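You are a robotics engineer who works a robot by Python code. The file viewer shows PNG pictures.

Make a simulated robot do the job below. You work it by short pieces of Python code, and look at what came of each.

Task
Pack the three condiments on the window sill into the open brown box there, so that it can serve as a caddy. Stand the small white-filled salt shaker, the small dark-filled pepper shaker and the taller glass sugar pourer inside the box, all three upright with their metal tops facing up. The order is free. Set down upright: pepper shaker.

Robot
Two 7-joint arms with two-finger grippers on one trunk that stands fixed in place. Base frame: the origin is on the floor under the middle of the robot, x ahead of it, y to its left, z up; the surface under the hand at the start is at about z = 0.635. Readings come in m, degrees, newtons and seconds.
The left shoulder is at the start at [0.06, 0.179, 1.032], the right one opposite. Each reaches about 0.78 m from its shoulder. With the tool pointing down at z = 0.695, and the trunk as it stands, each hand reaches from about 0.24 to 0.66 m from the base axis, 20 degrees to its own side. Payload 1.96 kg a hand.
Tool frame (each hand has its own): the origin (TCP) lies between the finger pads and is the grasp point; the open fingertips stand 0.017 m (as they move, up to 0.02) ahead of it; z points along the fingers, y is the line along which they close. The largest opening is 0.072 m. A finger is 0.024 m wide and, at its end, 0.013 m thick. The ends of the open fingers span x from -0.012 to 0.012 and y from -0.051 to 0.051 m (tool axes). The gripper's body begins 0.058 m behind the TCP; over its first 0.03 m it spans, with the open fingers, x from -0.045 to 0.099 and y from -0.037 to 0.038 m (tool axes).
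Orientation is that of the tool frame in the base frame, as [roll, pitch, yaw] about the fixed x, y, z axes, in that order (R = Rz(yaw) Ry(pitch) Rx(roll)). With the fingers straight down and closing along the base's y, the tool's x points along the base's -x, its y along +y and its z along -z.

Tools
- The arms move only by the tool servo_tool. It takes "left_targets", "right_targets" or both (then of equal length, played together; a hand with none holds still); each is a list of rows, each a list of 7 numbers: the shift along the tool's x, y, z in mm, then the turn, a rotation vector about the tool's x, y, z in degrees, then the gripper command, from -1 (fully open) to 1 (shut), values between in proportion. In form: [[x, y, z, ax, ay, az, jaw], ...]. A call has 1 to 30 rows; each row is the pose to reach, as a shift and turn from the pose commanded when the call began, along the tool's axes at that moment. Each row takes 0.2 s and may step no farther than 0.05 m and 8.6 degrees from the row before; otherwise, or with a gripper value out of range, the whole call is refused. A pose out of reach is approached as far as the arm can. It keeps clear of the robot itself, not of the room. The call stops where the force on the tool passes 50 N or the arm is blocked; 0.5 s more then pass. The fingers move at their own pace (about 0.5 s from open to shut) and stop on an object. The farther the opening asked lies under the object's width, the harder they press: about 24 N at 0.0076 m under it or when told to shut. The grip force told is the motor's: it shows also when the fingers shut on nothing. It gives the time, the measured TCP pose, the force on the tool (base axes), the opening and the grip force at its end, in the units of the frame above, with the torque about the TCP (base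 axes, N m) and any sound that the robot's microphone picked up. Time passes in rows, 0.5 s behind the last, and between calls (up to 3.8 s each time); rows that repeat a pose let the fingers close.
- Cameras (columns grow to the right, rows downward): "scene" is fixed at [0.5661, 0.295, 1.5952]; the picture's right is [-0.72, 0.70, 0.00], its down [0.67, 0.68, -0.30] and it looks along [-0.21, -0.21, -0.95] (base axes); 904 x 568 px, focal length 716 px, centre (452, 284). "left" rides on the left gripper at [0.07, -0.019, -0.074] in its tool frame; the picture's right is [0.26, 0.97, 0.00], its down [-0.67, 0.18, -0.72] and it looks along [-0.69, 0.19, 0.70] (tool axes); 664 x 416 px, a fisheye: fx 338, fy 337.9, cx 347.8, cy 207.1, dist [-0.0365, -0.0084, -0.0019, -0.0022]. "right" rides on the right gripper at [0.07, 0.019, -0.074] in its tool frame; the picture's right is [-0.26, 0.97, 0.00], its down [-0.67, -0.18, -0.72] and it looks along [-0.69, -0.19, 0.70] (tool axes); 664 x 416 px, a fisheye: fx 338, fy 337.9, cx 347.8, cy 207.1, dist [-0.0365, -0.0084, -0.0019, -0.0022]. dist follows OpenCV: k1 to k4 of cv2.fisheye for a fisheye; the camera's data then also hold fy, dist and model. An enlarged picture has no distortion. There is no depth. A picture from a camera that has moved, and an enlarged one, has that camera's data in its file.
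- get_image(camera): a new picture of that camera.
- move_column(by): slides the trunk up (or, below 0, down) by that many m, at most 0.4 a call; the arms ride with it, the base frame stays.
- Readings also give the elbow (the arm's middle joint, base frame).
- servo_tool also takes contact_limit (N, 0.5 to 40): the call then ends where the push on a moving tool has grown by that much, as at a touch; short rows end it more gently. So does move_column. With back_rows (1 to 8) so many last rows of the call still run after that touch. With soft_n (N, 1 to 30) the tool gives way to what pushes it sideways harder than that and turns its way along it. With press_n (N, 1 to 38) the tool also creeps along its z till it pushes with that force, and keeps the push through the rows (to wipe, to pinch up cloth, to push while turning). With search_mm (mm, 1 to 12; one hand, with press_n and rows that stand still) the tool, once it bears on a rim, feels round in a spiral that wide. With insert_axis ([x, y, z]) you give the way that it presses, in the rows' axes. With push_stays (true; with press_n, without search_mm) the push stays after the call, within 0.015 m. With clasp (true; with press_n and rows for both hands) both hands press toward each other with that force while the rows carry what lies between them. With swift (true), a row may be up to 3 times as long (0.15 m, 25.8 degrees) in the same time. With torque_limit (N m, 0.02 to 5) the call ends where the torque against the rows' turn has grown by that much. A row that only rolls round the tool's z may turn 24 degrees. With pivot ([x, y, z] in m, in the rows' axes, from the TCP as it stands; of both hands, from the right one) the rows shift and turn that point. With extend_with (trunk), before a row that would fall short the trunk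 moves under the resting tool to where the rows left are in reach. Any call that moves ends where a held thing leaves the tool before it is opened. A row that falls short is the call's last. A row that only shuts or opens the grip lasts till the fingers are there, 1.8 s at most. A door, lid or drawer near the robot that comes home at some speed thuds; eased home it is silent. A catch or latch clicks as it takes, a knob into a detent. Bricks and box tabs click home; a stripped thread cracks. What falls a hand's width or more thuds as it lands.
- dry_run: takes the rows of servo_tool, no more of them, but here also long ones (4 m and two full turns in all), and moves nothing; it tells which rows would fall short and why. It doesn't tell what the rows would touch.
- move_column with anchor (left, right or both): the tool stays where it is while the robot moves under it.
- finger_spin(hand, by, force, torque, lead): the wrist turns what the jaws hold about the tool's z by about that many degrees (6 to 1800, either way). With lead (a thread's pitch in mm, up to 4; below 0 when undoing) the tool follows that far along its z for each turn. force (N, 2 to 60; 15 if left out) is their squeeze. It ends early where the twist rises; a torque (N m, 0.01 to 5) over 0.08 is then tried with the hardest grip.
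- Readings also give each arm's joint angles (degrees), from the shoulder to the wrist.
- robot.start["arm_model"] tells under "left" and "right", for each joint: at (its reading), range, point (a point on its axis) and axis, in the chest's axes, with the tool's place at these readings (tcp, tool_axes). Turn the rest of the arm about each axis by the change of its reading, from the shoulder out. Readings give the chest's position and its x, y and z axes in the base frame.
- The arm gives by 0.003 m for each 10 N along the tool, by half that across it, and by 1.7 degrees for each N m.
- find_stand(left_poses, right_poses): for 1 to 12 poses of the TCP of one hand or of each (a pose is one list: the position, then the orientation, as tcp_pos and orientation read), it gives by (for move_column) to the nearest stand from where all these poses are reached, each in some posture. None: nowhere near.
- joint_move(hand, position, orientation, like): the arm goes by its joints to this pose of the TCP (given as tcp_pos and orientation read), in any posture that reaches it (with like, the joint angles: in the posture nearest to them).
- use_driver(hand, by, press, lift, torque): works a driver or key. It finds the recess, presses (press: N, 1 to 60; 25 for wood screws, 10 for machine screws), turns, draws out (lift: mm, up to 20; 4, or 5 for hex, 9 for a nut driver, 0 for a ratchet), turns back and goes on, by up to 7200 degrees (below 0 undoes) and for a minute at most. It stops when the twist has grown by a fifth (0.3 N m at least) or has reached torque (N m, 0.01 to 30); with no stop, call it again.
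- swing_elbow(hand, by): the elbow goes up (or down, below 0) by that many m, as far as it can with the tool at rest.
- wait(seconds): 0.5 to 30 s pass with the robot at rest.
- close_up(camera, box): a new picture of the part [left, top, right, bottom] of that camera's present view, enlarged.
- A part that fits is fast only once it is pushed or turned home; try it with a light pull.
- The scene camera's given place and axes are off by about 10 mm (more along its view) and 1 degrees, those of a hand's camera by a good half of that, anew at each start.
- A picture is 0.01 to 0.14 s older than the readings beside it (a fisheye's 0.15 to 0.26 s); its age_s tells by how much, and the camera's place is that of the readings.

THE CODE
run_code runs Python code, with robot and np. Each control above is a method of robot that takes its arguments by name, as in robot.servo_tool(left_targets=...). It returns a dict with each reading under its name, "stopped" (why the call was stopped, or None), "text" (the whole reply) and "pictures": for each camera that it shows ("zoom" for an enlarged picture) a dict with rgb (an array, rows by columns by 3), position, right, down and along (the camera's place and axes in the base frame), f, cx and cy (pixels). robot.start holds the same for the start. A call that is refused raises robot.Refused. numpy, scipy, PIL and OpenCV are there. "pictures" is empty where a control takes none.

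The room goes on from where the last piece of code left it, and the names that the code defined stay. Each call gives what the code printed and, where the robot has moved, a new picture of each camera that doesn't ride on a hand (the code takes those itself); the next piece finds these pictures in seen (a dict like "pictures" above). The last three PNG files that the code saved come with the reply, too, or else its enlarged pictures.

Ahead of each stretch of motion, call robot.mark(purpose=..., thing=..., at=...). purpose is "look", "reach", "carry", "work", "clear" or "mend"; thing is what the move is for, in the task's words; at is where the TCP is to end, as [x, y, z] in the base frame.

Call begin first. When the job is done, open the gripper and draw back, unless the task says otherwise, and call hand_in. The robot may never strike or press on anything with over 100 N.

Request:
begin()

```text
The code runs in /workdir/runs/start0.
time: 0.0
left_tcp_pos: [0.4404, 0.2181, 0.8787]
left_orientation: [180.0, -0.1, -179.9]
left_contact_force: [-0.4, -0.7, -0.3]
left_ft_torque: [0.02, 0.0, -0.01]
left_width: 0.0718
left_grasp_force: 0.0
left_joint angles: [5.0, 23.1, -1.1, 112.6, 0.6, 44.3, -6.5]
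left_elbow: [0.1973, 0.1909, 1.2648]
right_tcp_pos: [0.4306, -0.1274, 0.9348]
right_orientation: [179.9, 0.0, -180.0]
right_contact_force: [0.1, -0.5, 0.1]
right_ft_torque: [0.01, 0.0, -0.01]
right_width: 0.0719
right_grasp_force: 0.1
right_joint angles: [-9.0, 14.5, -1.3, 112.2, 0.4, 53.3, 7.4]
right_elbow: [0.1601, -0.1625, 1.2857]
trunk travel left (down, up): [-0.577, 0.413]
chest position: [0.0026, 0.0004, 1.0318]
chest axes: [[1.0, 0.0, -0.0018], [0.0, 1.0, -0.0002], [0.0018, 0.0002, 1.0]]
at 0 s; pictures: scene
```

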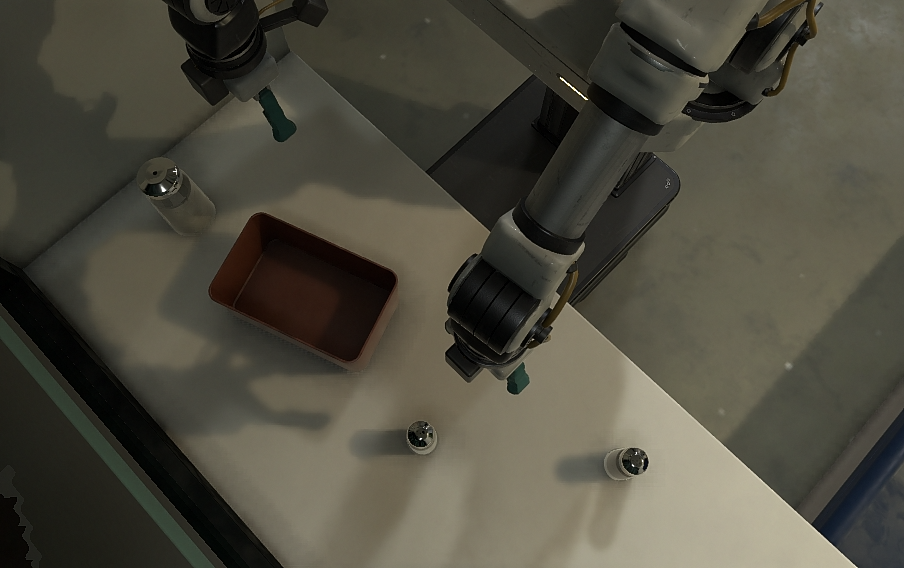

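```python
from PIL import Image
import json
s=robot.start
print({k:v for k,v in s.items() if k not in('pictures',)})
P0=s['pictures']['scene']
print({k:v for k,v in P0.items() if k!='rgb'})
L0=robot.get_image(camera='left')['pictures']['left']
R0=robot.get_image(camera='right')['pictures']['right']
print({k:v for k,v in L0.items() if k!='rgb'})
print({k:v for k,v in R0.items() if k!='rgb'})
Image.fromarray(L0['rgb']).save('L0.png');Image.fromarray(R0['rgb']).save('R0.png')
```

```text
{'stopped': None, 'text': 'time: 0.0\nleft_tcp_pos: [0.4404, 0.2181, 0.8787]\nleft_orientation: [180.0, -0.1, -179.9]\nleft_contact_force: [-0.4, -0.7, -0.3]\nleft_ft_torque: [0.02, 0.0, -0.01]\nleft_width: 0.0718\nleft_grasp_force: 0.0\nleft_joint angles: [5.0, 23.1, -1.1, 112.6, 0.6, 44.3, -6.5]\nleft_elbow: [0.1973, 0.1909, 1.2648]\nright_tcp_pos: [0.4306, -0.1274, 0.9348]\nright_orientation: [179.9, 0.0, -180.0]\nright_contact_force: [0.1, -0.5, 0.1]\nright_ft_torque: [0.01, 0.0, -0.01]\nright_width: 0.0719\nright_grasp_force: 0.1\nright_joint angles: [-9.0, 14.5, -1.3, 112.2, 0.4, 53.3, 7.4]\nright_elbow: [0.1601, -0.1625, 1.2857]\ntrunk travel left (down, up): [-0.577, 0.413]\nchest position: [0.0026, 0.0004, 1.0318]\nchest axes: [[1.0, 0.0, -0.0018], [0.0, 1.0, -0.0002], [0.0018, 0.0002, 1.0]]', 'time': 0.0, 'left_tcp_pos': [0.4404, 0.2181, 0.8787], 'left_orientation': [180.0, -0.1, -179.9], 'left_contact_force': [-0.4, -0.7, -0.3], 'left_ft_torque': [0.02, 0.0, -0.01], 'left_width': 0.0718, 'left_grasp_force': 0.0, 'left_joint angles': [5.0, 23.1, -1.1, 112.6, 0.6, 44.3, -6.5], 'left_elbow': [0.1973, 0.1909, 1.2648], 'right_tcp_pos': [0.4306, -0.1274, 0.9348], 'right_orientation': [179.9, 0.0, -180.0], 'right_contact_force': [0.1, -0.5, 0.1], 'right_ft_torque': [0.01, 0.0, -0.01],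 'right_width': 0.0719, 'right_grasp_force': 0.1, 'right_joint angles': [-9.0, 14.5, -1.3, 112.2, 0.4, 53.3, 7.4], 'right_elbow': [0.1601, -0.1625, 1.2857], 'trunk travel left (down, up)': [-0.577, 0.413], 'chest position': [0.0026, 0.0004, 1.0318], 'chest axes': [[1.0, 0.0, -0.0018], [0.0, 1.0, -0.0002], [0.0018, 0.0002, 1.0]], 'arm_model': {'left': {'at': [5.0, 23.07, -1.12, 112.59, 0.63, 44.31, -6.49], 'range': [[-129.0, 129.0], [-18.0, 155.0], [-147.0, 147.0], [2.0, 147.0], [-164.0, 164.0], [-115.0, 55.0], [-172.0, 172.0]], 'point': [[0.0584, 0.1783, -0.0995], [0.0582, 0.1783, 0.0005], [0.0897, 0.1811, 0.0751], [0.1947, 0.1909, 0.2356], [0.289, 0.2013, 0.1883], [0.4371, 0.2181, 0.0363], [0.4373, 0.2181, -0.0337]], 'axis': [[-0.0018, -0.0002, 1.0], [-0.0872, 0.9962, 0.0001], [-0.3887, -0.0339, -0.9207], [-0.1051, 0.9944, 0.0077], [-0.6958, -0.0791, 0.7139], [-0.113, 0.9936, 0.0], [-0.0025, -0.0003, 1.0]], 'slides': [False, False, False, False, False, False, False], 'tcp': [0.4376, 0.2181, -0.1517], 'tool_axes': [[-1.0, 0.0, -0.0025], [0.0, 1.0, 0.0003], [0.0025, 0.0003, -1.0]]}, 'right': {'at': [-8.97, 14.53, -1.29, 112.16, 0.44, 53.31, 7.45], 'range': [[-129.0, 129.0], [-18.0, 155.0], [-147.0, 147.0], [2.0, 147.0], [-164.0, 164.0], [-115.0, 55.0], [-172.0, 172.0]], 'point': [[0.0584, -0.1788, -0.0995], [0.0582, -0.1788, 0.0005], [0.0781, -0.1756, 0.0789], [0.1578, -0.1639, 0.2533], [0.2579, -0.1505, 0.2213], [0.4274, -0.1282, 0.0944], [0.4275, -0.1281, 0.0244]], 'axis': [[0.0018, 0.0002, -1.0], [-0.1559, 0.9878, 0.0], [0.246, 0.0389, 0.9685], [-0.1343, 0.9909, -0.0056], [0.7962, 0.1045, -0.596], [-0.1298, 0.9915, 0.0005], [0.0019, 0.0008, -1.0]], 'slides': [False, False, False, False, False, False, False], 'tcp': [0.4278, -0.1281, -0.0936], 'tool_axes': [[-1.0, -0.0002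, -0.0019], [-0.0002, 1.0, 0.0008], [0.0019, 0.0008, -1.0]]}}}
{'position': array([0.5661, 0.295 , 1.5952]), 'right': array([-0.7155,  0.6986,  0.    ]), 'down': array([ 0.6671,  0.6833, -0.297 ]), 'along': array([-0.2074, -0.2125, -0.9549]), 'f': 715.8, 'cx': 452.0, 'cy': 284.0, 'age_s': 0.065}
{'position': array([0.3695, 0.1994, 0.9514]), 'right': array([-2.609e-01,  9.654e-01,  2.000e-04]), 'down': array([0.6751, 0.1823, 0.7148]), 'along': array([ 0.6901,  0.1866, -0.6993]), 'f': 338.0, 'cx': 347.8, 'cy': 207.1, 'fy': 337.9, 'dist': array([-0.0365, -0.0084, -0.0019, -0.0022]), 'model': 'fisheye', 'age_s': 0.256}
{'position': array([ 0.3614, -0.1078,  1.01  ]), 'right': array([ 2.624e-01,  9.649e-01, -1.000e-04]), 'down': array([ 0.6762, -0.1837,  0.7134]), 'along': array([ 0.6884, -0.1873, -0.7007]), 'f': 338.0, 'cx': 347.8, 'cy': 207.1, 'fy': 337.9, 'dist': array([-0.0365, -0.0084, -0.0019, -0.0022]), 'model': 'fisheye', 'age_s': 0.231}
at 0 s; pictures: L0.png, R0.png
```

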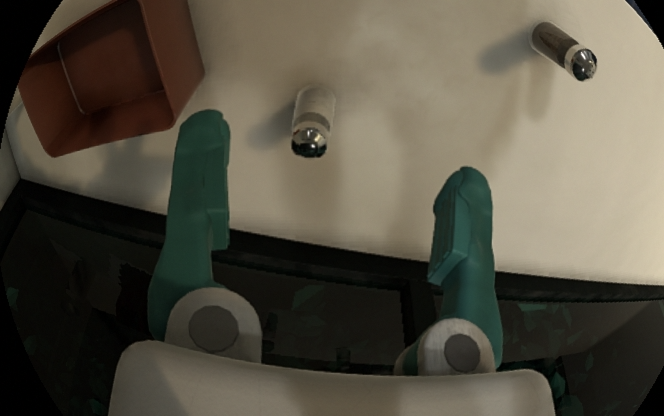

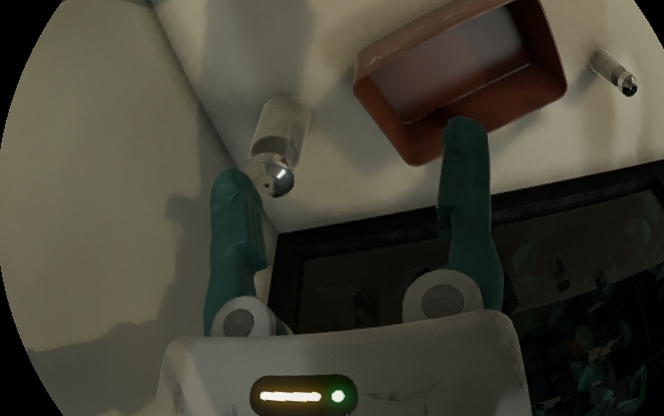

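```python
Z={}
def zoom(cam,box,name,gain=1.0):
    z=robot.close_up(camera=cam,box=box)['pictures']['zoom']
    Z[name]=z
    im=np.clip((z['rgb']/255.)**(1/gain)*255,0,255).astype(np.uint8)
    Image.fromarray(im).save(name+'.png')
    print(name,z['rgb'].shape,{k:v for k,v in z.items() if k!='rgb'})
    return z
zoom('scene',[110,140,250,250],'s_sugar',1.5)
zoom('scene',[380,400,470,475],'s_salt',1.3)
zoom('scene',[580,425,670,500],'s_pepper',1.3)
```

```text
s_sugar (568, 904, 3) {'position': array([0.5661, 0.295 , 1.5952]), 'right': array([-0.7155,  0.6986,  0.    ]), 'down': array([ 0.6671,  0.6833, -0.297 ]), 'along': array([-0.2074, -0.2125, -0.9549]), 'f': 3696.2, 'cx': 1856.5, 'cy': 743.6, 'age_s': 0.065}
s_salt (568, 904, 3) {'position': array([0.5661, 0.295 , 1.5952]), 'right': array([-0.7155,  0.6986,  0.    ]), 'down': array([ 0.6671,  0.6833, -0.297 ]), 'along': array([-0.2074, -0.2125, -0.9549]), 'f': 5421.2, 'cx': 656.5, 'cy': -878.5, 'age_s': 0.065}
s_pepper (568, 904, 3) {'position': array([0.5661, 0.295 , 1.5952]), 'right': array([-0.7155,  0.6986,  0.    ]), 'down': array([ 0.6671,  0.6833, -0.297 ]), 'along': array([-0.2074, -0.2125, -0.9549]), 'f': 5421.2, 'cx': -858.2, 'cy': -1067.8, 'age_s': 0.065}
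at 0 s; pictures: s_sugar.png, s_salt.png, s_pepper.png
```

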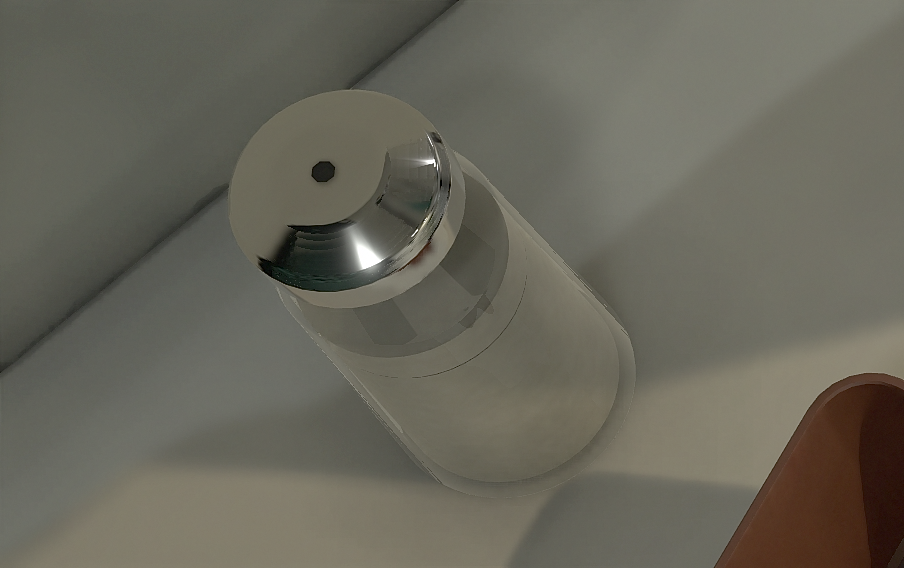

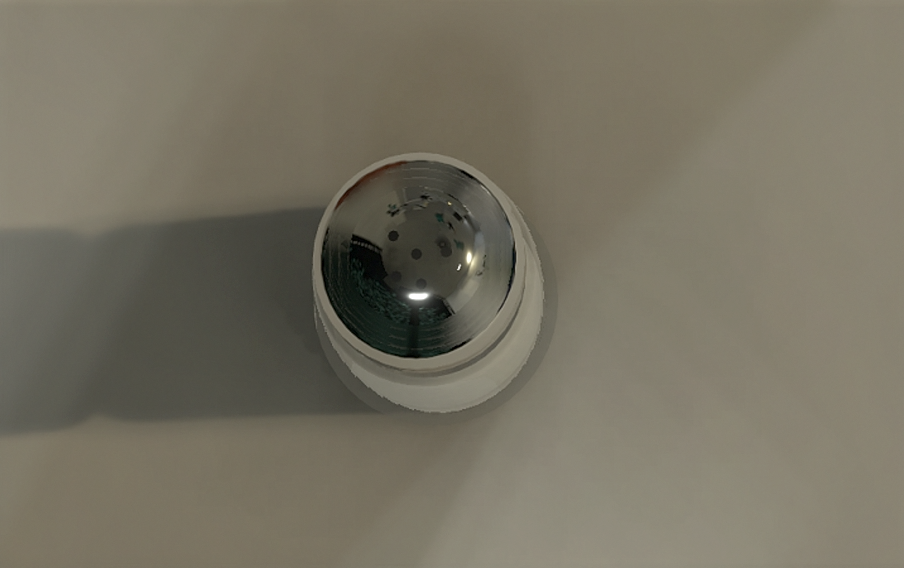

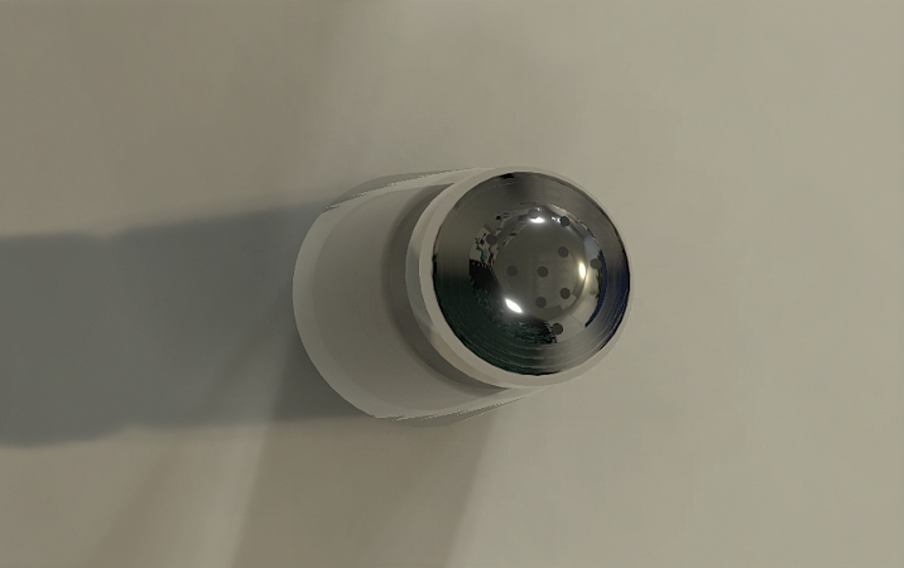

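```python
zoom('left',[265,75,365,170],'l_salt',1.3)
zoom('left',[515,10,615,95],'l_pepper',1.3)
zoom('right',[220,85,340,210],'r_sugar',1.5)
```

```text
l_salt (664, 664, 3) {'position': array([0.3695, 0.1994, 0.9514]), 'right': array([-2.609e-01,  9.654e-01,  2.000e-04]), 'down': array([0.6751, 0.1823, 0.7148]), 'along': array([ 0.6901,  0.1866, -0.6993]), 'f': 2070.0, 'cx': 551.9, 'cy': 886.3, 'age_s': 0.256}
l_pepper (664, 664, 3) {'position': array([0.3695, 0.1994, 0.9514]), 'right': array([-2.609e-01,  9.654e-01,  2.000e-04]), 'down': array([0.6751, 0.1823, 0.7148]), 'along': array([ 0.6901,  0.1866, -0.6993]), 'f': 835.9, 'cx': -479.7, 'cy': 914.4, 'age_s': 0.256}
r_sugar (664, 664, 3) {'position': array([ 0.3614, -0.1078,  1.01  ]), 'right': array([ 2.624e-01,  9.649e-01, -1.000e-04]), 'down': array([ 0.6762, -0.1837,  0.7134]), 'along': array([ 0.6884, -0.1873, -0.7007]), 'f': 1610.2, 'cx': 690.5, 'cy': 649.5, 'age_s': 0.231}
at 0 s; pictures: l_salt.png, l_pepper.png, r_sugar.png
```

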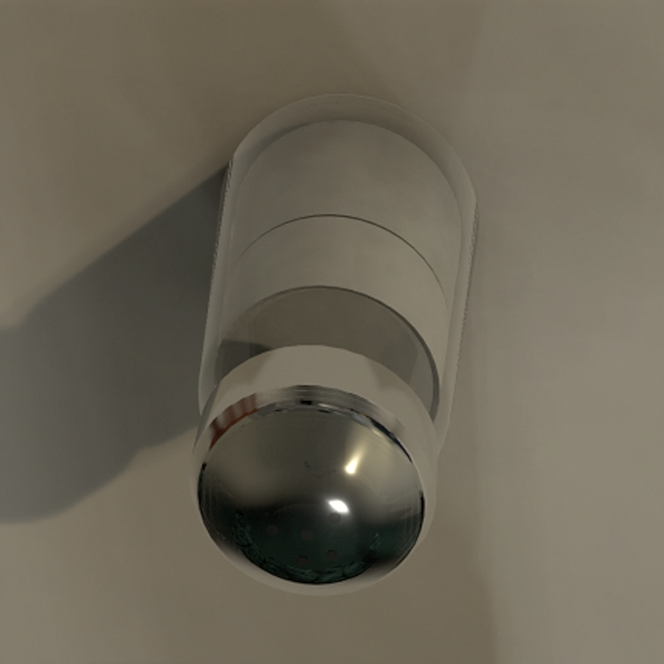

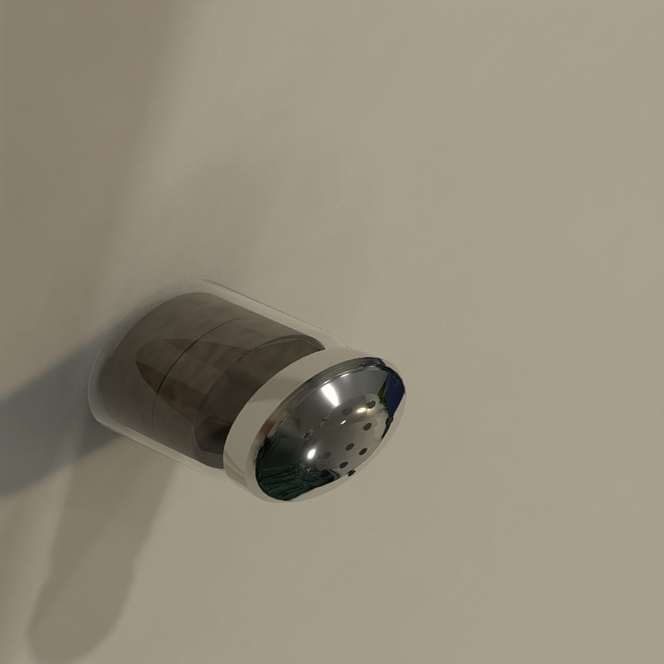

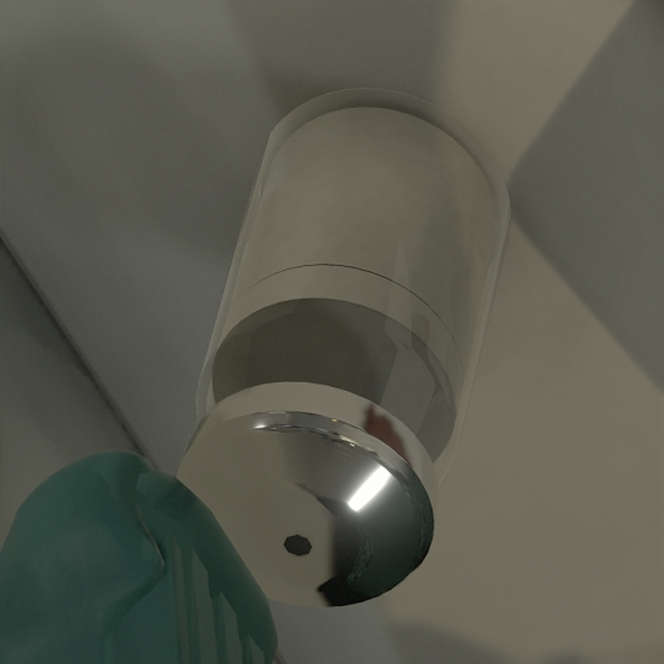

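```python
zoom('scene',[190,195,420,385],'s_box',1.6)
zoom('left',[5,0,225,170],'l_box',1.5)
zoom('right',[340,0,590,180],'r_box',1.6)
```

```text
s_box (568, 904, 3) {'position': array([0.5661, 0.295 , 1.5952]), 'right': array([-0.7155,  0.6986,  0.    ]), 'down': array([ 0.6671,  0.6833, -0.297 ]), 'along': array([-0.2074, -0.2125, -0.9549]), 'f': 2139.9, 'cx': 891.5, 'cy': 266.1, 'age_s': 0.065}
l_box (664, 664, 3) {'position': array([0.3695, 0.1994, 0.9514]), 'right': array([-2.609e-01,  9.654e-01,  2.000e-04]), 'down': array([0.6751, 0.1823, 0.7148]), 'along': array([ 0.6901,  0.1866, -0.6993]), 'f': 327.4, 'cx': 701.9, 'cy': 701.9, 'age_s': 0.256}
r_box (664, 664, 3) {'position': array([ 0.3614, -0.1078,  1.01  ]), 'right': array([ 2.624e-01,  9.649e-01, -1.000e-04]), 'down': array([ 0.6762, -0.1837,  0.7134]), 'along': array([ 0.6884, -0.1873, -0.7007]), 'f': 560.2, 'cx': 15.1, 'cy': 631.8, 'age_s': 0.231}
at 0 s; pictures: s_box.png, l_box.png, r_box.png
```

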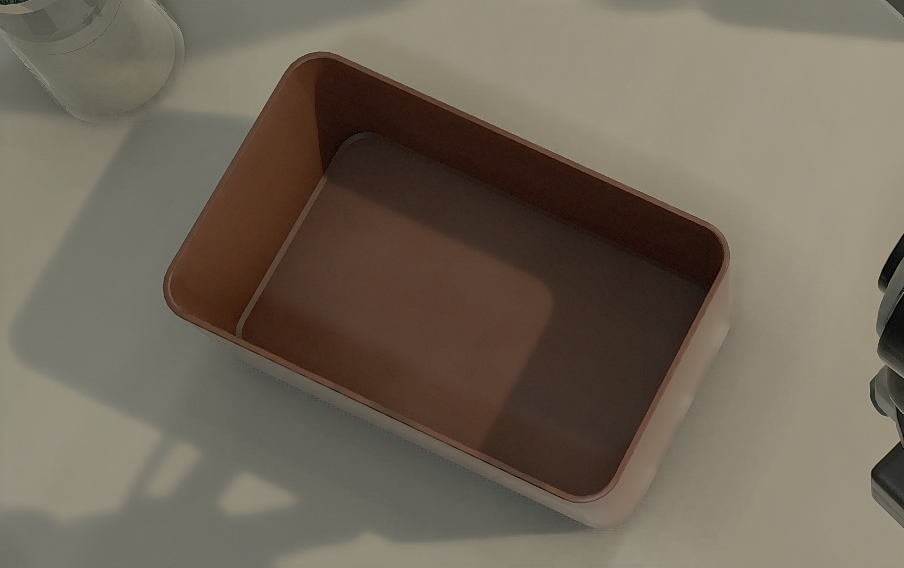

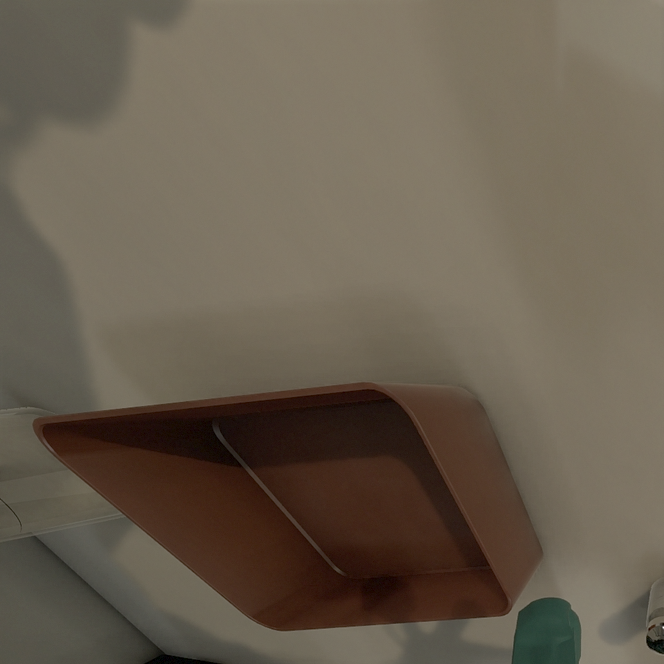

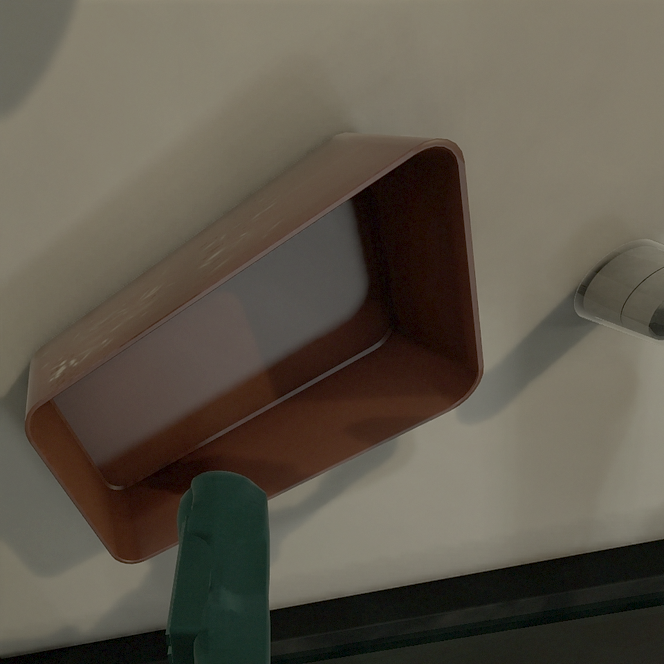

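```python
import cv2
def ray(p,u,v):
    if p.get('model')=='fisheye':
        K=np.array([[p['f'],0,p['cx']],[0,p['fy'],p['cy']],[0,0,1]])
        x,y=cv2.fisheye.undistortPoints(np.array([[[u,v]]],float),K,np.array(p['dist']))[0,0]
    else:
        x=(u-p['cx'])/p['f'];y=(v-p['cy'])/p['f']
    d=x*np.array(p['right'])+y*np.array(p['down'])+np.array(p['along'])
    return np.array(p['position']),d/np.linalg.norm(d)
def proj(p,X):
    X=np.atleast_2d(X)-p['position']
    c=np.stack([X@p['right'],X@p['down'],X@p['along']],1)
    if p.get('model')=='fisheye':
        K=np.array([[p['f'],0,p['cx']],[0,p['fy'],p['cy']],[0,0,1]])
        return cv2.fisheye.distortPoints((c[:,:2]/c[:,2:])[None],K,np.array(p['dist']))[0]
    return np.stack([p['f']*c[:,0]/c[:,2]+p['cx'],p['f']*c[:,1]/c[:,2]+p['cy']],1)
def onz(p,u,v,z):
    o,d=ray(p,u,v);return o+d*(z-o[2])/d[2]
def tri(*obs):
    A=np.zeros((3,3));b=np.zeros(3);rs=[ray(*o) for o in obs]
    for o,d in rs:
        M=np.eye(3)-np.outer(d,d);A+=M;b+=M@o
    X=np.linalg.solve(A,b)
    return X,[float(np.linalg.norm(np.cross(X-o,d))) for o,d in rs]
np.set_printoptions(precision=4,suppress=True)
print('salt',tri((Z['s_salt'],416,254),(Z['l_salt'],307,536)))
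print('salt3',tri((Z['s_salt'],416,254),(Z['l_salt'],307,536),(R0,632,89)))
print('pepper',tri((Z['s_pepper'],543,272),(Z['l_pepper'],350,447)))
print('sugar',tri((Z['s_sugar'],323,171),(Z['r_sugar'],298,545)))
# box rim corners
print('A',tri((Z['s_box'],313,54),(Z['r_box'],26,420),(Z['l_box'],34,421)))
print('B',tri((Z['s_box'],727,235),(Z['r_box'],455,143),(Z['l_box'],385,387)))
print('C',tri((Z['s_box'],597,499),(Z['r_box'],479,389),(Z['l_box'],509,612)))
print('D',tri((Z['s_box'],166,300),(Z['r_box'],126,562),(Z['l_box'],268,628)))
for n,uv in dict(salt=(437,297),pepper=(415,297),sugar=(520,385)).items():
    print(n,onz(Z['s_'+n],*uv,0.635))
for uv in [(295,53),(25,268),(570,306),(857,567),(283,567),(426,172)]:
    print(uv,onz(P0,*uv,0.635))
```

```text
salt (array([0.535 , 0.2099, 0.7279]), [0.0008333234728355035, 0.0008333234728353827])
salt3 (array([0.5387, 0.2083, 0.7188]), [0.003855418645582976, 0.003646730003530346, 0.003750270662957132])
pepper (array([0.3778, 0.409 , 0.732 ]), [0.00267909490385563, 0.002679094903855424])
sugar (array([ 0.5526, -0.2486,  0.7694]), [0.007557867905867646, 0.007557867905867632])
A (array([ 0.4879, -0.1414,  0.7233]), [0.005688745107823663, 0.0051382142577827685, 0.00603502191193271])
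B (array([0.4205, 0.0466, 0.7286]), [0.003794334133174331, 0.005497036651980243, 0.005049967000631248])
C (array([0.5351, 0.0888, 0.7242]), [0.0011891563460299872, 0.0007906148352878057, 0.001628671507215191])
D (array([ 0.6048, -0.1012,  0.7218]), [0.0038771417090302748, 0.004432910001728506, 0.0011883646061911029])
salt [0.5343 0.2077 0.635 ]
pepper [0.3726 0.4103 0.635 ]
sugar [ 0.5522 -0.256   0.635 ]
(295, 53) [ 0.2691 -0.3603  0.635 ]
(25, 268) [ 0.7732 -0.3576  0.635 ]
(570, 306) [0.2625 0.219  0.635 ]
(857, 567) [0.2541 0.7006 0.635 ]
(283, 567) [0.7678 0.1989 0.635 ]
(426, 172) [ 0.264  -0.0694  0.635 ]
at 0 s; pictures: none, as the robot has not moved
```

```python
zoom('left',[120,90,540,400],'l_fing',1.8)
zoom('scene',[160,0,340,150],'s_rhand',1.8)
zoom('right',[575,35,655,110],'r_salt',1.5)
```

```text
l_fing (664, 664, 3) {'position': array([0.3695, 0.1994, 0.9514]), 'right': array([-0.2609,  0.9654,  0.0002]), 'down': array([0.6751, 0.1823, 0.7148]), 'along': array([ 0.6901,  0.1866, -0.6993]), 'f': 374.5, 'cx': 374.5, 'cy': 257.6, 'age_s': 0.256}
s_rhand (568, 904, 3) {'position': array([0.5661, 0.295 , 1.5952]), 'right': array([-0.7155,  0.6986,  0.    ]), 'down': array([ 0.6671,  0.6833, -0.297 ]), 'along': array([-0.2074, -0.2125, -0.9549]), 'f': 2710.6, 'cx': 1216.9, 'cy': 1075.4, 'age_s': 0.065}
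r_salt (664, 664, 3) {'position': array([ 0.3614, -0.1078,  1.01  ]), 'right': array([ 0.2624,  0.9649, -0.0001]), 'down': array([ 0.6762, -0.1837,  0.7134]), 'along': array([ 0.6884, -0.1873, -0.7007]), 'f': 708.8, 'cx': -605.6, 'cy': 816.9, 'age_s': 0.231}
at 0 s; pictures: l_fing.png, s_rhand.png, r_salt.png
```

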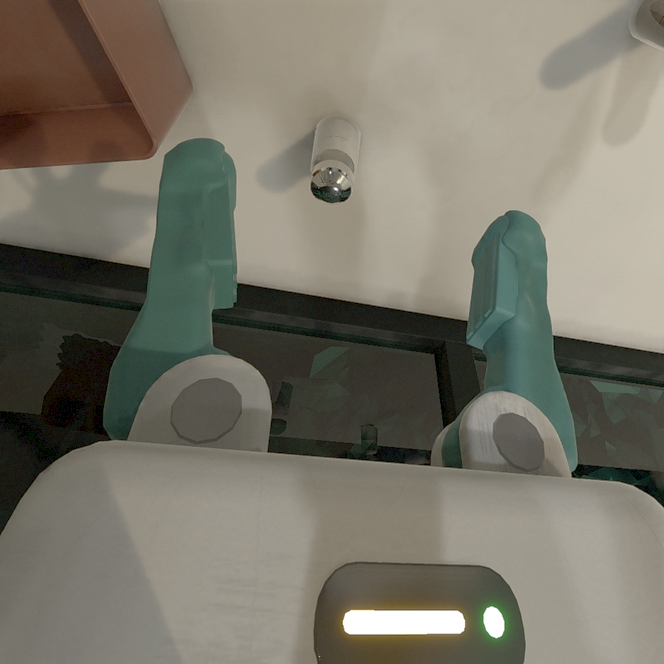

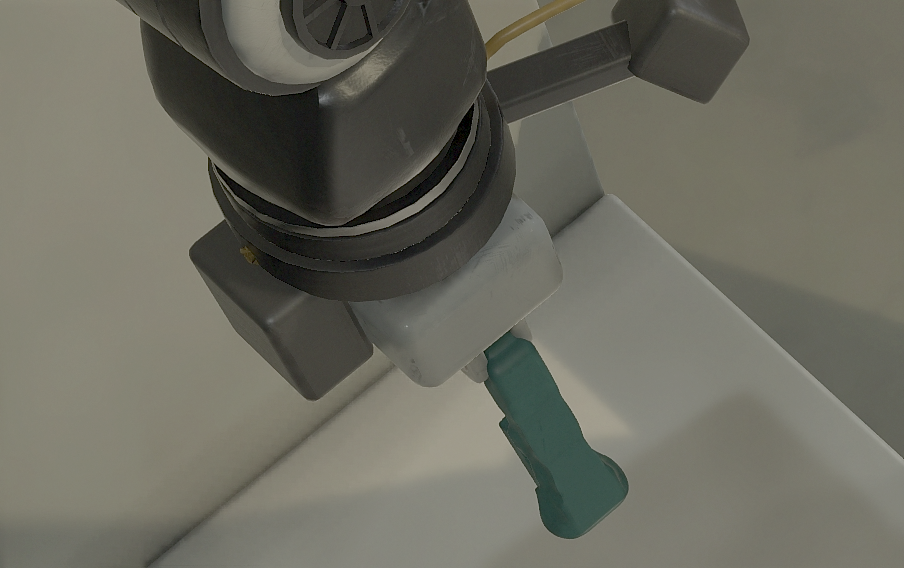

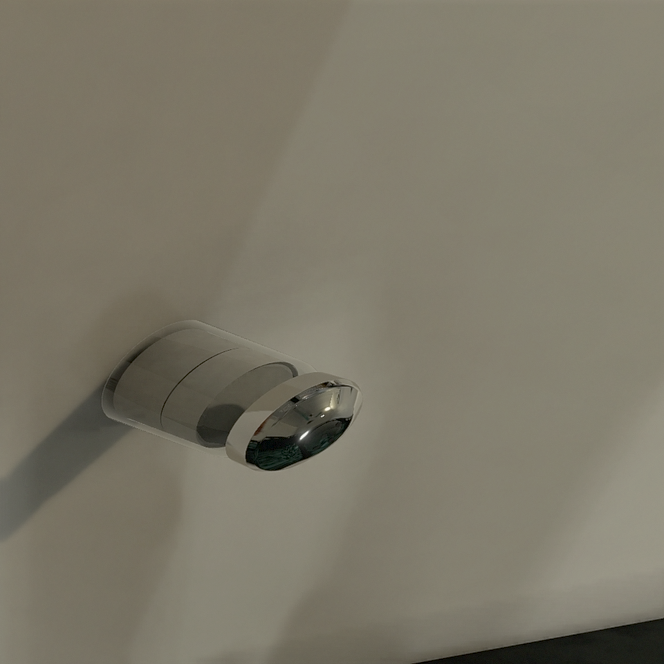

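```python
from scipy.spatial.transform import Rotation as Ro
from scipy.optimize import least_squares
def boxcontour(name,th):
    im=cv2.GaussianBlur(Z[name]['rgb'].astype(np.float32),(0,0),0.8)
    g=im[...,0]-im[...,1]*th
    m=(g>0).astype(np.uint8)
    m=cv2.morphologyEx(m,cv2.MORPH_CLOSE,np.ones((5,5),np.uint8))
    cs,_=cv2.findContours(m,cv2.RETR_EXTERNAL,cv2.CHAIN_APPROX_NONE)
    c=max(cs,key=cv2.contourArea)[:,0,:]
    return c
CT={}
for n in ['s_box','l_box','r_box']:
    c=boxcontour(n,1.35);CT[n]=c
    im=np.array(Image.open(n+'.png'))
    for u,v in c[::12]: cv2.circle(im,(int(u),int(v)),1,(0,255,0),-1)
    Image.fromarray(im).save('c_'+n+'.png')
```

```text
at 0 s; pictures: c_s_box.png, c_l_box.png, c_r_box.png
```

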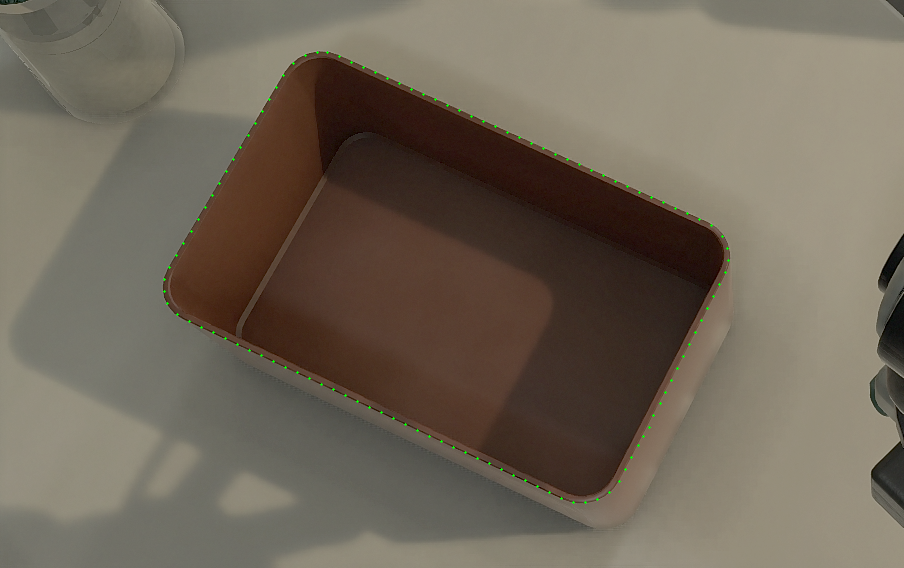

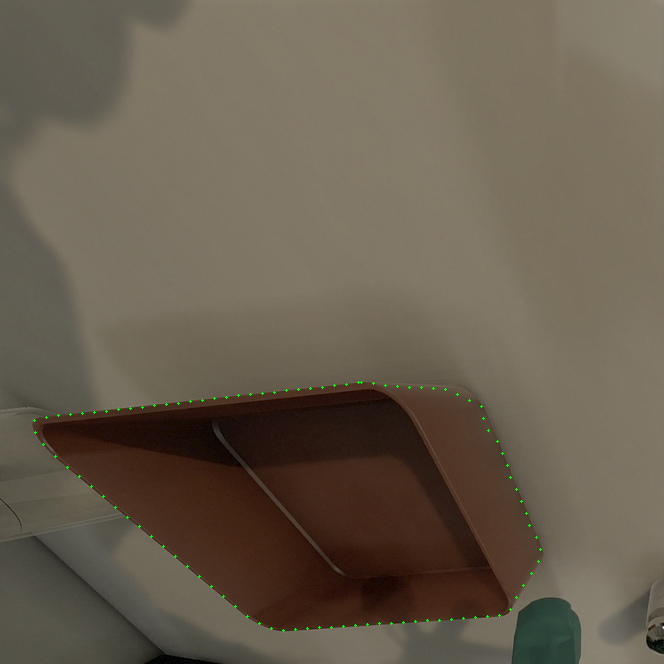

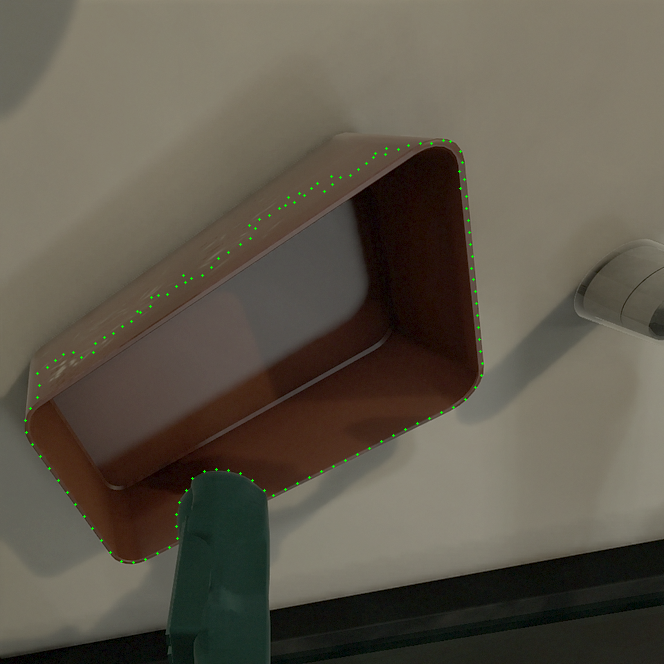

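```python
def Rm(o): return Ro.from_euler('xyz',o,degrees=True).as_matrix()
CAM={}
for n in Z: CAM[n]={'s':'scene','l':'left','r':'right'}[n[0]]
def corr(p,c):
    # c: shift (m) and turn (rad) in the camera's own axes
    B=np.stack([p['right'],p['down'],p['along']],1)
    q=dict(p);q['position']=p['position']+B@c[:3]
    B2=B@Ro.from_rotvec(c[3:]).as_matrix()
    q['right'],q['down'],q['along']=B2.T
    return q
def rays(p,uv):
    uv=np.asarray(uv,float)
    x=(uv[:,0]-p['cx'])/p['f'];y=(uv[:,1]-p['cy'])/p['f']
    d=x[:,None]*p['right']+y[:,None]*p['down']+p['along']
    return p['position'],d/np.linalg.norm(d,axis=1)[:,None]
def hit(p,uv,z):
    o,d=rays(p,uv);return o+d*((z-o[2])/d[:,2])[:,None]
def sdf(X,c,yaw,a,b,r):
    u=np.array([np.cos(yaw),np.sin(yaw)]);w=np.array([-u[1],u[0]])
    q=np.stack([abs((X[:,:2]-c)@u)-a+r,abs((X[:,:2]-c)@w)-b+r],1)
    return np.linalg.norm(np.maximum(q,0),axis=1)+np.minimum(q.max(1),0)-r
c=CT['l_box'];lr=c[((c[:,0]<360)|((c[:,1]>612)&(c[:,0]<500)))][::25]
c=CT['r_box'];rr=c[((c[:,1]>430)&(c[:,0]<170))|((c[:,1]>380)&(c[:,0]>280))|(c[:,0]>450)][::25]
OBS=[('rim','s_box',CT['s_box'][::35]),('rim','l_box',lr),('rim','r_box',rr),
 ('bot','l_box',[(491,422),(508,465),(526,510),(540,545)]),
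 ('bot','r_box',[(325,139),(250,195),(150,268),(50,341)]),
 ('bot','s_box',[(300,390),(400,437),(500,484),(580,522)]),
 ('top:salt','s_salt',[(416,254)]),('top:salt','l_salt',[(307,536)]),('top:salt','r_salt',[(317,441)]),
 ('top:pepper','s_pepper',[(543,272)]),('top:pepper','l_pepper',[(350,447)]),
 ('top:sugar','s_sugar',[(323,171)]),('top:sugar','r_sugar',[(298,545)]),
 ('base:salt','s_salt',[(558,295),(545,352),(500,402),(440,419),(380,409),(337,372)]),
 ('base:salt','l_salt',[(335,93),(280,108),(245,137),(400,106),(450,146),(474,185)]),
 ('base:salt','r_salt',[(185,321),(150,336),(118,368),(103,400)]),
 ('base:pepper','s_pepper',[(293,290),(303,240),(305,348),(340,395),(375,416),(330,206)]),
 ('base:pepper','l_pepper',[(195,279),(160,292),(120,328),(95,368),(89,398)]),
 ('base:sugar','s_sugar',[(636,370),(622,423),(580,470),(510,497),(460,493)]),
 ('base:sugar','r_sugar',[(360,88),(310,99),(278,124),(420,100),(470,134),(503,180)]),
 ('side:salt','l_salt',[(215,245),(205,330),(470,290),(458,375)]),
 ('side:pepper','l_pepper',[(250,297),(300,320),(140,444),(190,466)]),
 ('side:sugar','r_sugar',[(243,225),(215,325),(495,297),(470,400)]),
 ('side:sugar','s_sugar',[(320,350),(400,443),(520,215),(590,290)]),
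]
names=['bx','by','byaw','ba','bb','br','bz','taper','tz']+[o+k for o in('salt','pepper','sugar') for k in('x','y','h','r')]
x0=np.r_[[0.512,-0.027,np.radians(19.7),0.067,0.105,0.016,0.724,0.0,0.635, 0.535,0.209,0.725,0.021, 0.376,0.41,0.725,0.021, 0.552,-0.25,0.77,0.033],np.zeros(18)]
def unpack(x):
    D=dict(zip(names,x));n=len(names)
    C={'scene':x[n:n+6],'left':x[n+6:n+12],'right':x[n+12:n+18]}
    return D,C
EXTRA=[]
def res(x,verbose=False):
    D,C=unpack(x);out=[]
    for k,n,uv in OBS:
        p=corr(Z[n],C[CAM[n]]);uv=np.array(uv,float)+0.5;sg=0.0007
        if k=='rim': r=sdf(hit(p,uv,D['bz']),[D['bx'],D['by']],D['byaw'],D['ba'],D['bb'],D['br']);sg=0.001
        elif k=='bot': r=sdf(hit(p,uv,D['tz']),[D['bx'],D['by']],D['byaw'],D['ba']-D['taper'],D['bb']-D['taper'],D['br']);sg=0.0015
        else:
            t,o=k.split(':');c=np.array([D[o+'x'],D[o+'y']])
            if t=='top':
                oo,d=rays(p,uv);r=np.cross(np.r_[c,D[o+'h']]-oo,d[0]);sg=0.0004 if n!='r_salt' else 0.001
            elif t=='base': r=np.linalg.norm(hit(p,uv,D['tz'])[:,:2]-c,axis=1)-D[o+'r']
            elif t=='side':
                oo,d=rays(p,uv);e=d[:,:2]/np.linalg.norm(d[:,:2],axis=1)[:,None];v=c-oo[:2]
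                r=abs(e[:,0]*v[1]-e[:,1]*v[0])-D[o+'r']
        if verbose: print(k,n,np.round(np.sqrt(np.mean(r**2))*1000,2))
        out.append(r/sg)
    for cam,s_ in(('scene',1),('left',.55),('right',.55)):
        out.append(C[cam][:3]/(np.array([0.007,0.007,0.012])*s_));out.append(C[cam][3:]/(np.radians(0.7)*s_))
    out.append([(D['tz']-0.635)/0.003,(D['salth']-D['pepperh'])/0.002])
    for f in EXTRA: out.append(f(D,C))
    return np.concatenate(out)
def fit(verbose=True):
    global x0,D,C
    s=least_squares(res,x0,x_scale=0.01);x0=s.x;res(s.x,verbose);D,C=unpack(s.x)
    sd=np.sqrt(np.diag(np.linalg.inv(s.jac.T@s.jac)))
    for i,n in enumerate(names): print(n,round(D[n],4),'+-',round(sd[i],4))
    for k in C: print(k,C[k][:3]*1000,np.degrees(C[k][3:]))
fit()
```

```text
rim s_box 0.27
rim l_box 0.28
rim r_box 0.52
bot l_box 0.47
bot r_box 0.84
bot s_box 0.53
top:salt s_salt 0.14
top:salt l_salt 0.06
top:salt r_salt 1.06
top:pepper s_pepper 0.31
top:pepper l_pepper 0.13
top:sugar s_sugar 0.06
top:sugar r_sugar 0.08
base:salt s_salt 0.49
base:salt l_salt 0.38
base:salt r_salt 0.57
base:pepper s_pepper 0.5
base:pepper l_pepper 0.64
base:sugar s_sugar 0.89
base:sugar r_sugar 0.82
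side:salt l_salt 0.9
side:pepper l_pepper 0.96
side:sugar r_sugar 1.2
side:sugar s_sugar 1.16
bx 0.5127 +- 0.0034
by -0.0226 +- 0.0028
byaw 0.3443 +- 0.0049
ba 0.0653 +- 0.0006
bb 0.1061 +- 0.0009
br 0.0168 +- 0.001
bz 0.7203 +- 0.0025
taper 0.0036 +- 0.0005
tz 0.6362 +- 0.0027
saltx 0.5373 +- 0.0034
salty 0.2121 +- 0.003
salth 0.7229 +- 0.0025
saltr 0.0198 +- 0.0003
pepperx 0.3819 +- 0.0036
peppery 0.413 +- 0.0041
pepperh 0.7229 +- 0.0025
pepperr 0.0196 +- 0.0003
sugarx 0.5487 +- 0.0038
sugary -0.2428 +- 0.0039
sugarh 0.7716 +- 0.0024
sugarr 0.0314 +- 0.0004
scene [-4.8201  7.0615 14.4122] [-0.0429  0.476   0.7904]
left [-0.3252 -2.0946  4.7709] [-0.0964  0.2166 -0.1417]
right [-0.2544  0.5879 -9.7425] [-0.3097 -0.0173 -0.2358]
at 0 s; pictures: none, as the robot has not moved
```

```python
def zc(n): return corr(Z[n],C[CAM[n]])
def overlay(n,circs,out=None,pts=()):
    im=np.array(Image.open(n+'.png'));p=zc(n);t=np.linspace(0,2*np.pi,70)
    for (x,y,z,r,col) in circs:
        uv=proj(p,np.stack([x+r*np.cos(t),y+r*np.sin(t),z+0*t],1))-0.5
        for u,v in uv: cv2.circle(im,(int(round(u)),int(round(v))),1,col,-1)
    for X,col in pts:
        for u,v in proj(p,X)-0.5: cv2.circle(im,(int(round(u)),int(round(v))),1,col,-1)
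    Image.fromarray(im).save(out or 'o_'+n+'.png')
G,Rd,Bl,Y=(0,255,0),(255,0,0),(0,120,255),(255,255,0)
tz=D['tz']
sx,sy=D['saltx'],D['salty']
overlay('l_salt',[(sx,sy,tz+.002,.0205,G),(sx,sy,tz+.058,.0205,Rd),(sx,sy,tz+.067,.0178,Bl),(sx,sy,tz+.078,.0178,Y)])
sx,sy=D['sugarx'],D['sugary']
cs=[(sx,sy,tz+.002,.0325,G),(sx,sy,tz+.095,.0325,Rd),(sx,sy,tz+.108,.027,Bl),(sx,sy,tz+.12,.027,Y)]
overlay('r_sugar',cs);overlay('s_sugar',cs)
# fingers in the tool frame
Rl=Rm(s['left_orientation']);pl=np.array(s['left_tcp_pos'])
def intool(p,u,v,x,R,t):
    o,d=ray(p,u,v);o=R.T@(o-t);d=R.T@d;return o+d*(x-o[0])/d[0]
for nm,uv,x in [('Lpad back near',(215,309),0.008),('Lpad back inner',(234,305),0.008),('Lpad far',(238,300),-0.008),('Lpad front',(226,182),0.008),('Ltip',(200,140),0.012),('Rpad back inner',(467,342),-0.008),('Rpad back',(483,350),0.008),('Rpad front',(473,258),-0.008),('Rtip',(515,211),0.012),('Lpiv',(206,410),0.012),('Rpiv',(518,441),0.012),('Lbr',(210,355),0.012),('Lout',(104,415),0.006),('Rout',(577,455),0.006)]:
    print(nm,intool(zc('l_fing'),*uv,x,Rl,pl),intool(Z['l_fing'],*uv,x,Rl,pl))
```

```text
Lpad back near [ 0.008  -0.0318 -0.0269] [ 0.008  -0.0328 -0.0303]
Lpad back inner [ 0.008  -0.0288 -0.0255] [ 0.008  -0.0297 -0.0288]
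Lpad far [-0.008  -0.031  -0.0128] [-0.008 -0.032 -0.016]
Lpad front [ 0.008  -0.0397  0.0101] [ 0.008  -0.041   0.0081]
Ltip [ 0.012  -0.0484  0.0195] [ 0.012  -0.0502  0.0181]
Rpad back inner [-0.008   0.0281 -0.0147] [-0.008   0.0286 -0.0181]
Rpad back [ 0.008   0.0218 -0.0271] [ 0.008   0.0225 -0.0306]
Rpad front [-0.008   0.0364  0.0183] [-0.008   0.0371  0.0158]
Rtip [0.012  0.0409 0.0203] [0.012  0.0422 0.0185]
Lpiv [ 0.012  -0.0273 -0.0464] [ 0.012  -0.0281 -0.0504]
Rpiv [ 0.012   0.0219 -0.0463] [ 0.012   0.0227 -0.0503]
Lbr [ 0.012  -0.0292 -0.0381] [ 0.012  -0.0301 -0.0418]
Lout [ 0.006  -0.0417 -0.0463] [ 0.006  -0.043  -0.0504]
Rout [ 0.006   0.038  -0.0455] [ 0.006   0.039  -0.0496]
at 0 s; pictures: o_l_salt.png, o_r_sugar.png, o_s_sugar.png
```

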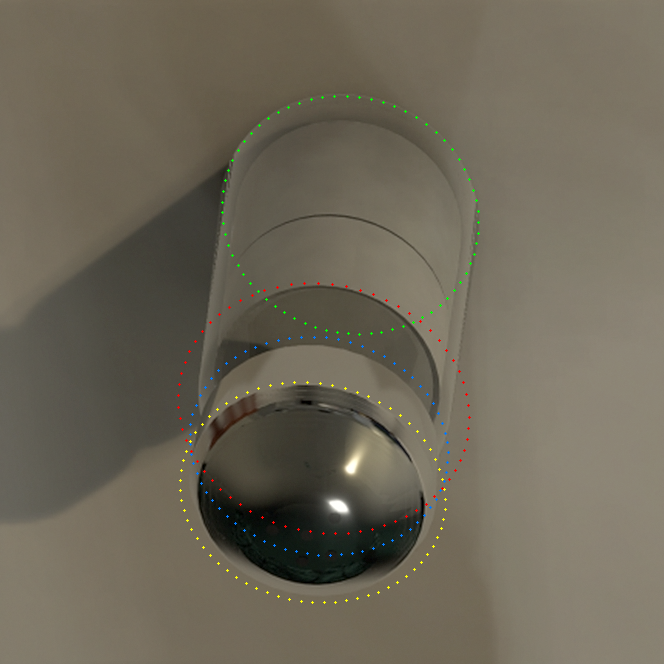

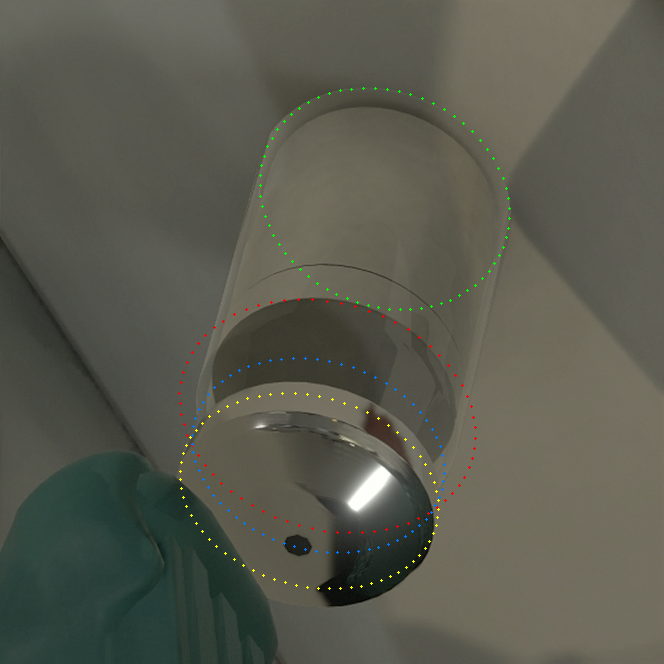

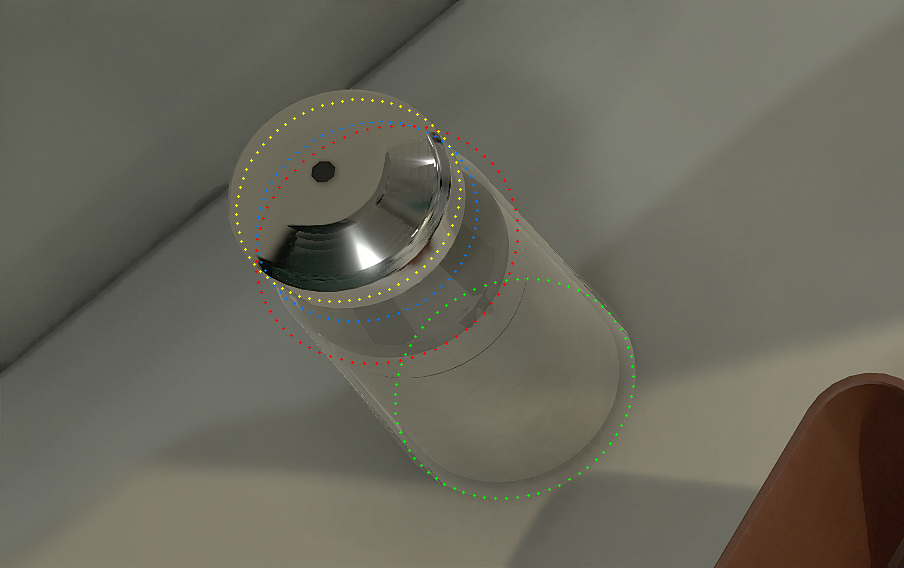

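```python
OBS=[o for o in OBS if not o[0].startswith('side')]
zoom('scene',[470,340,560,410],'s_lhand',1.8);CAM['s_lhand']='scene'
zoom('right',[150,90,570,400],'r_fing',1.8);CAM['r_fing']='right'
last=dict(s)
def pose(h,r=None):
    r=r or last
    return np.array(r[h+'_tcp_pos']),Rm(r[h+'_orientation'])
def Rdown(yaw): return Rm([180,0,180+yaw])
def path(h,pts,yaw,jaw,speed=0.16,blend=0.04,jaw0=None,nmin=3,jspan=(0,0.6),rspan=(0,1)):
    """smooth rows through base-frame points; corners rounded; the turn and the jaw change on the way"""
    p0,R0_=pose(h);W=[p0]+[np.array(p,float) for p in pts];Q=[W[0]]
    for i in range(1,len(W)-1):
        a,b,c=W[i-1],W[i],W[i+1]
        la,lc=np.linalg.norm(a-b),np.linalg.norm(c-b)
        A=b+(a-b)/la*min(blend,la*.5);B=b+(c-b)/lc*min(blend,lc*.5)
        for t in np.linspace(0,1,15): Q.append((1-t)**2*A+2*t*(1-t)*b+t*t*B)
    Q.append(W[-1]);Q=np.array(Q)
    S=np.r_[0,np.cumsum(np.linalg.norm(np.diff(Q,axis=0),axis=1))]
    rv=np.zeros(3) if yaw is None else Ro.from_matrix(R0_.T@Rdown(yaw)).as_rotvec(degrees=True)
    n=int(min(30,max(nmin,np.ceil(S[-1]/speed/0.2)+1,np.ceil(np.linalg.norm(rv)/5.5/(rspan[1]-rspan[0])))))
    k=np.arange(n)+.5;v=np.minimum(1,np.minimum(k,n-k)/2.2);f=np.cumsum(v)/v.sum()
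    rows=[]
    for t in f:
        p=np.array([np.interp(t*S[-1],S,Q[:,j]) for j in range(3)])
        j=jaw if jaw0 is None else jaw0+(jaw-jaw0)*np.clip((t-jspan[0])/(jspan[1]-jspan[0]),0,1)
        tr=np.clip((t-rspan[0])/(rspan[1]-rspan[0]),0,1)
        rows.append([*map(float,R0_.T@(p-p0)*1000),*map(float,rv*tr),float(j)])
    return rows
def run(h,rows,**kw):
    global last
    r=robot.servo_tool(**{h+'_targets':rows},**kw);last={**last,**r}
    print(len(rows),'rows; stopped:',r['stopped'],'| t',r['time'],*[f"{k}={r.get(h+'_'+k)}" for k in('tcp_pos','orientation','contact_force','ft_torque','width','grasp_force')])
    for l in r['text'].split('\n'):
        if 'sound' in l.lower() or 'heard' in l.lower(): print(l)
    return r
def boxpt(u,w,z):
    a=D['byaw'];return np.array([D['bx']+u*np.cos(a)-w*np.sin(a),D['by']+u*np.sin(a)+w*np.cos(a),z])
o=[180,0,-160.3]
print(robot.find_stand(left_poses=[[.537,.212,.698]+o,[.537,.212,.82]+o,[.382,.413,.698]+o,[*boxpt(.028,.045,.70)]+o,[*boxpt(.028,.045,.82)]+o,[*boxpt(-.028,.045,.70)]+o])['text'])
print(robot.find_stand(right_poses=[[.549,-.243,.75]+o,[.549,-.243,.88]+o,[*boxpt(0,-.045,.755)]+o,[*boxpt(0,-.045,.88)]+o])['text'])
for h,n in(('left','s_lhand'),('right','s_rhand')):
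    p,R=pose(h)
    X=np.array([p+R@np.array([x,y,z]) for x in np.linspace(-.012,.012,7) for y,z in((.051,.012),(.038,.017))])
    overlay(n,[],pts=[(X,Y)])
```

```text
s_lhand (568, 904, 3) {'position': array([0.5661, 0.295 , 1.5952]), 'right': array([-0.7155,  0.6986,  0.    ]), 'down': array([ 0.6671,  0.6833, -0.297 ]), 'along': array([-0.2074, -0.2125, -0.9549]), 'f': 5808.4, 'cx': -59.2, 'cy': -454.4, 'age_s': 0.065}
r_fing (664, 664, 3) {'position': array([ 0.3614, -0.1078,  1.01  ]), 'right': array([ 0.2624,  0.9649, -0.0001]), 'down': array([ 0.6762, -0.1837,  0.7134]), 'along': array([ 0.6884, -0.1873, -0.7007]), 'f': 376.1, 'cx': 302.6, 'cy': 258.7, 'age_s': 0.231}
by: -0.1
by: 0.0
at 0 s; pictures: scene, r_fing.png, o_s_lhand.png, o_s_rhand.png
```

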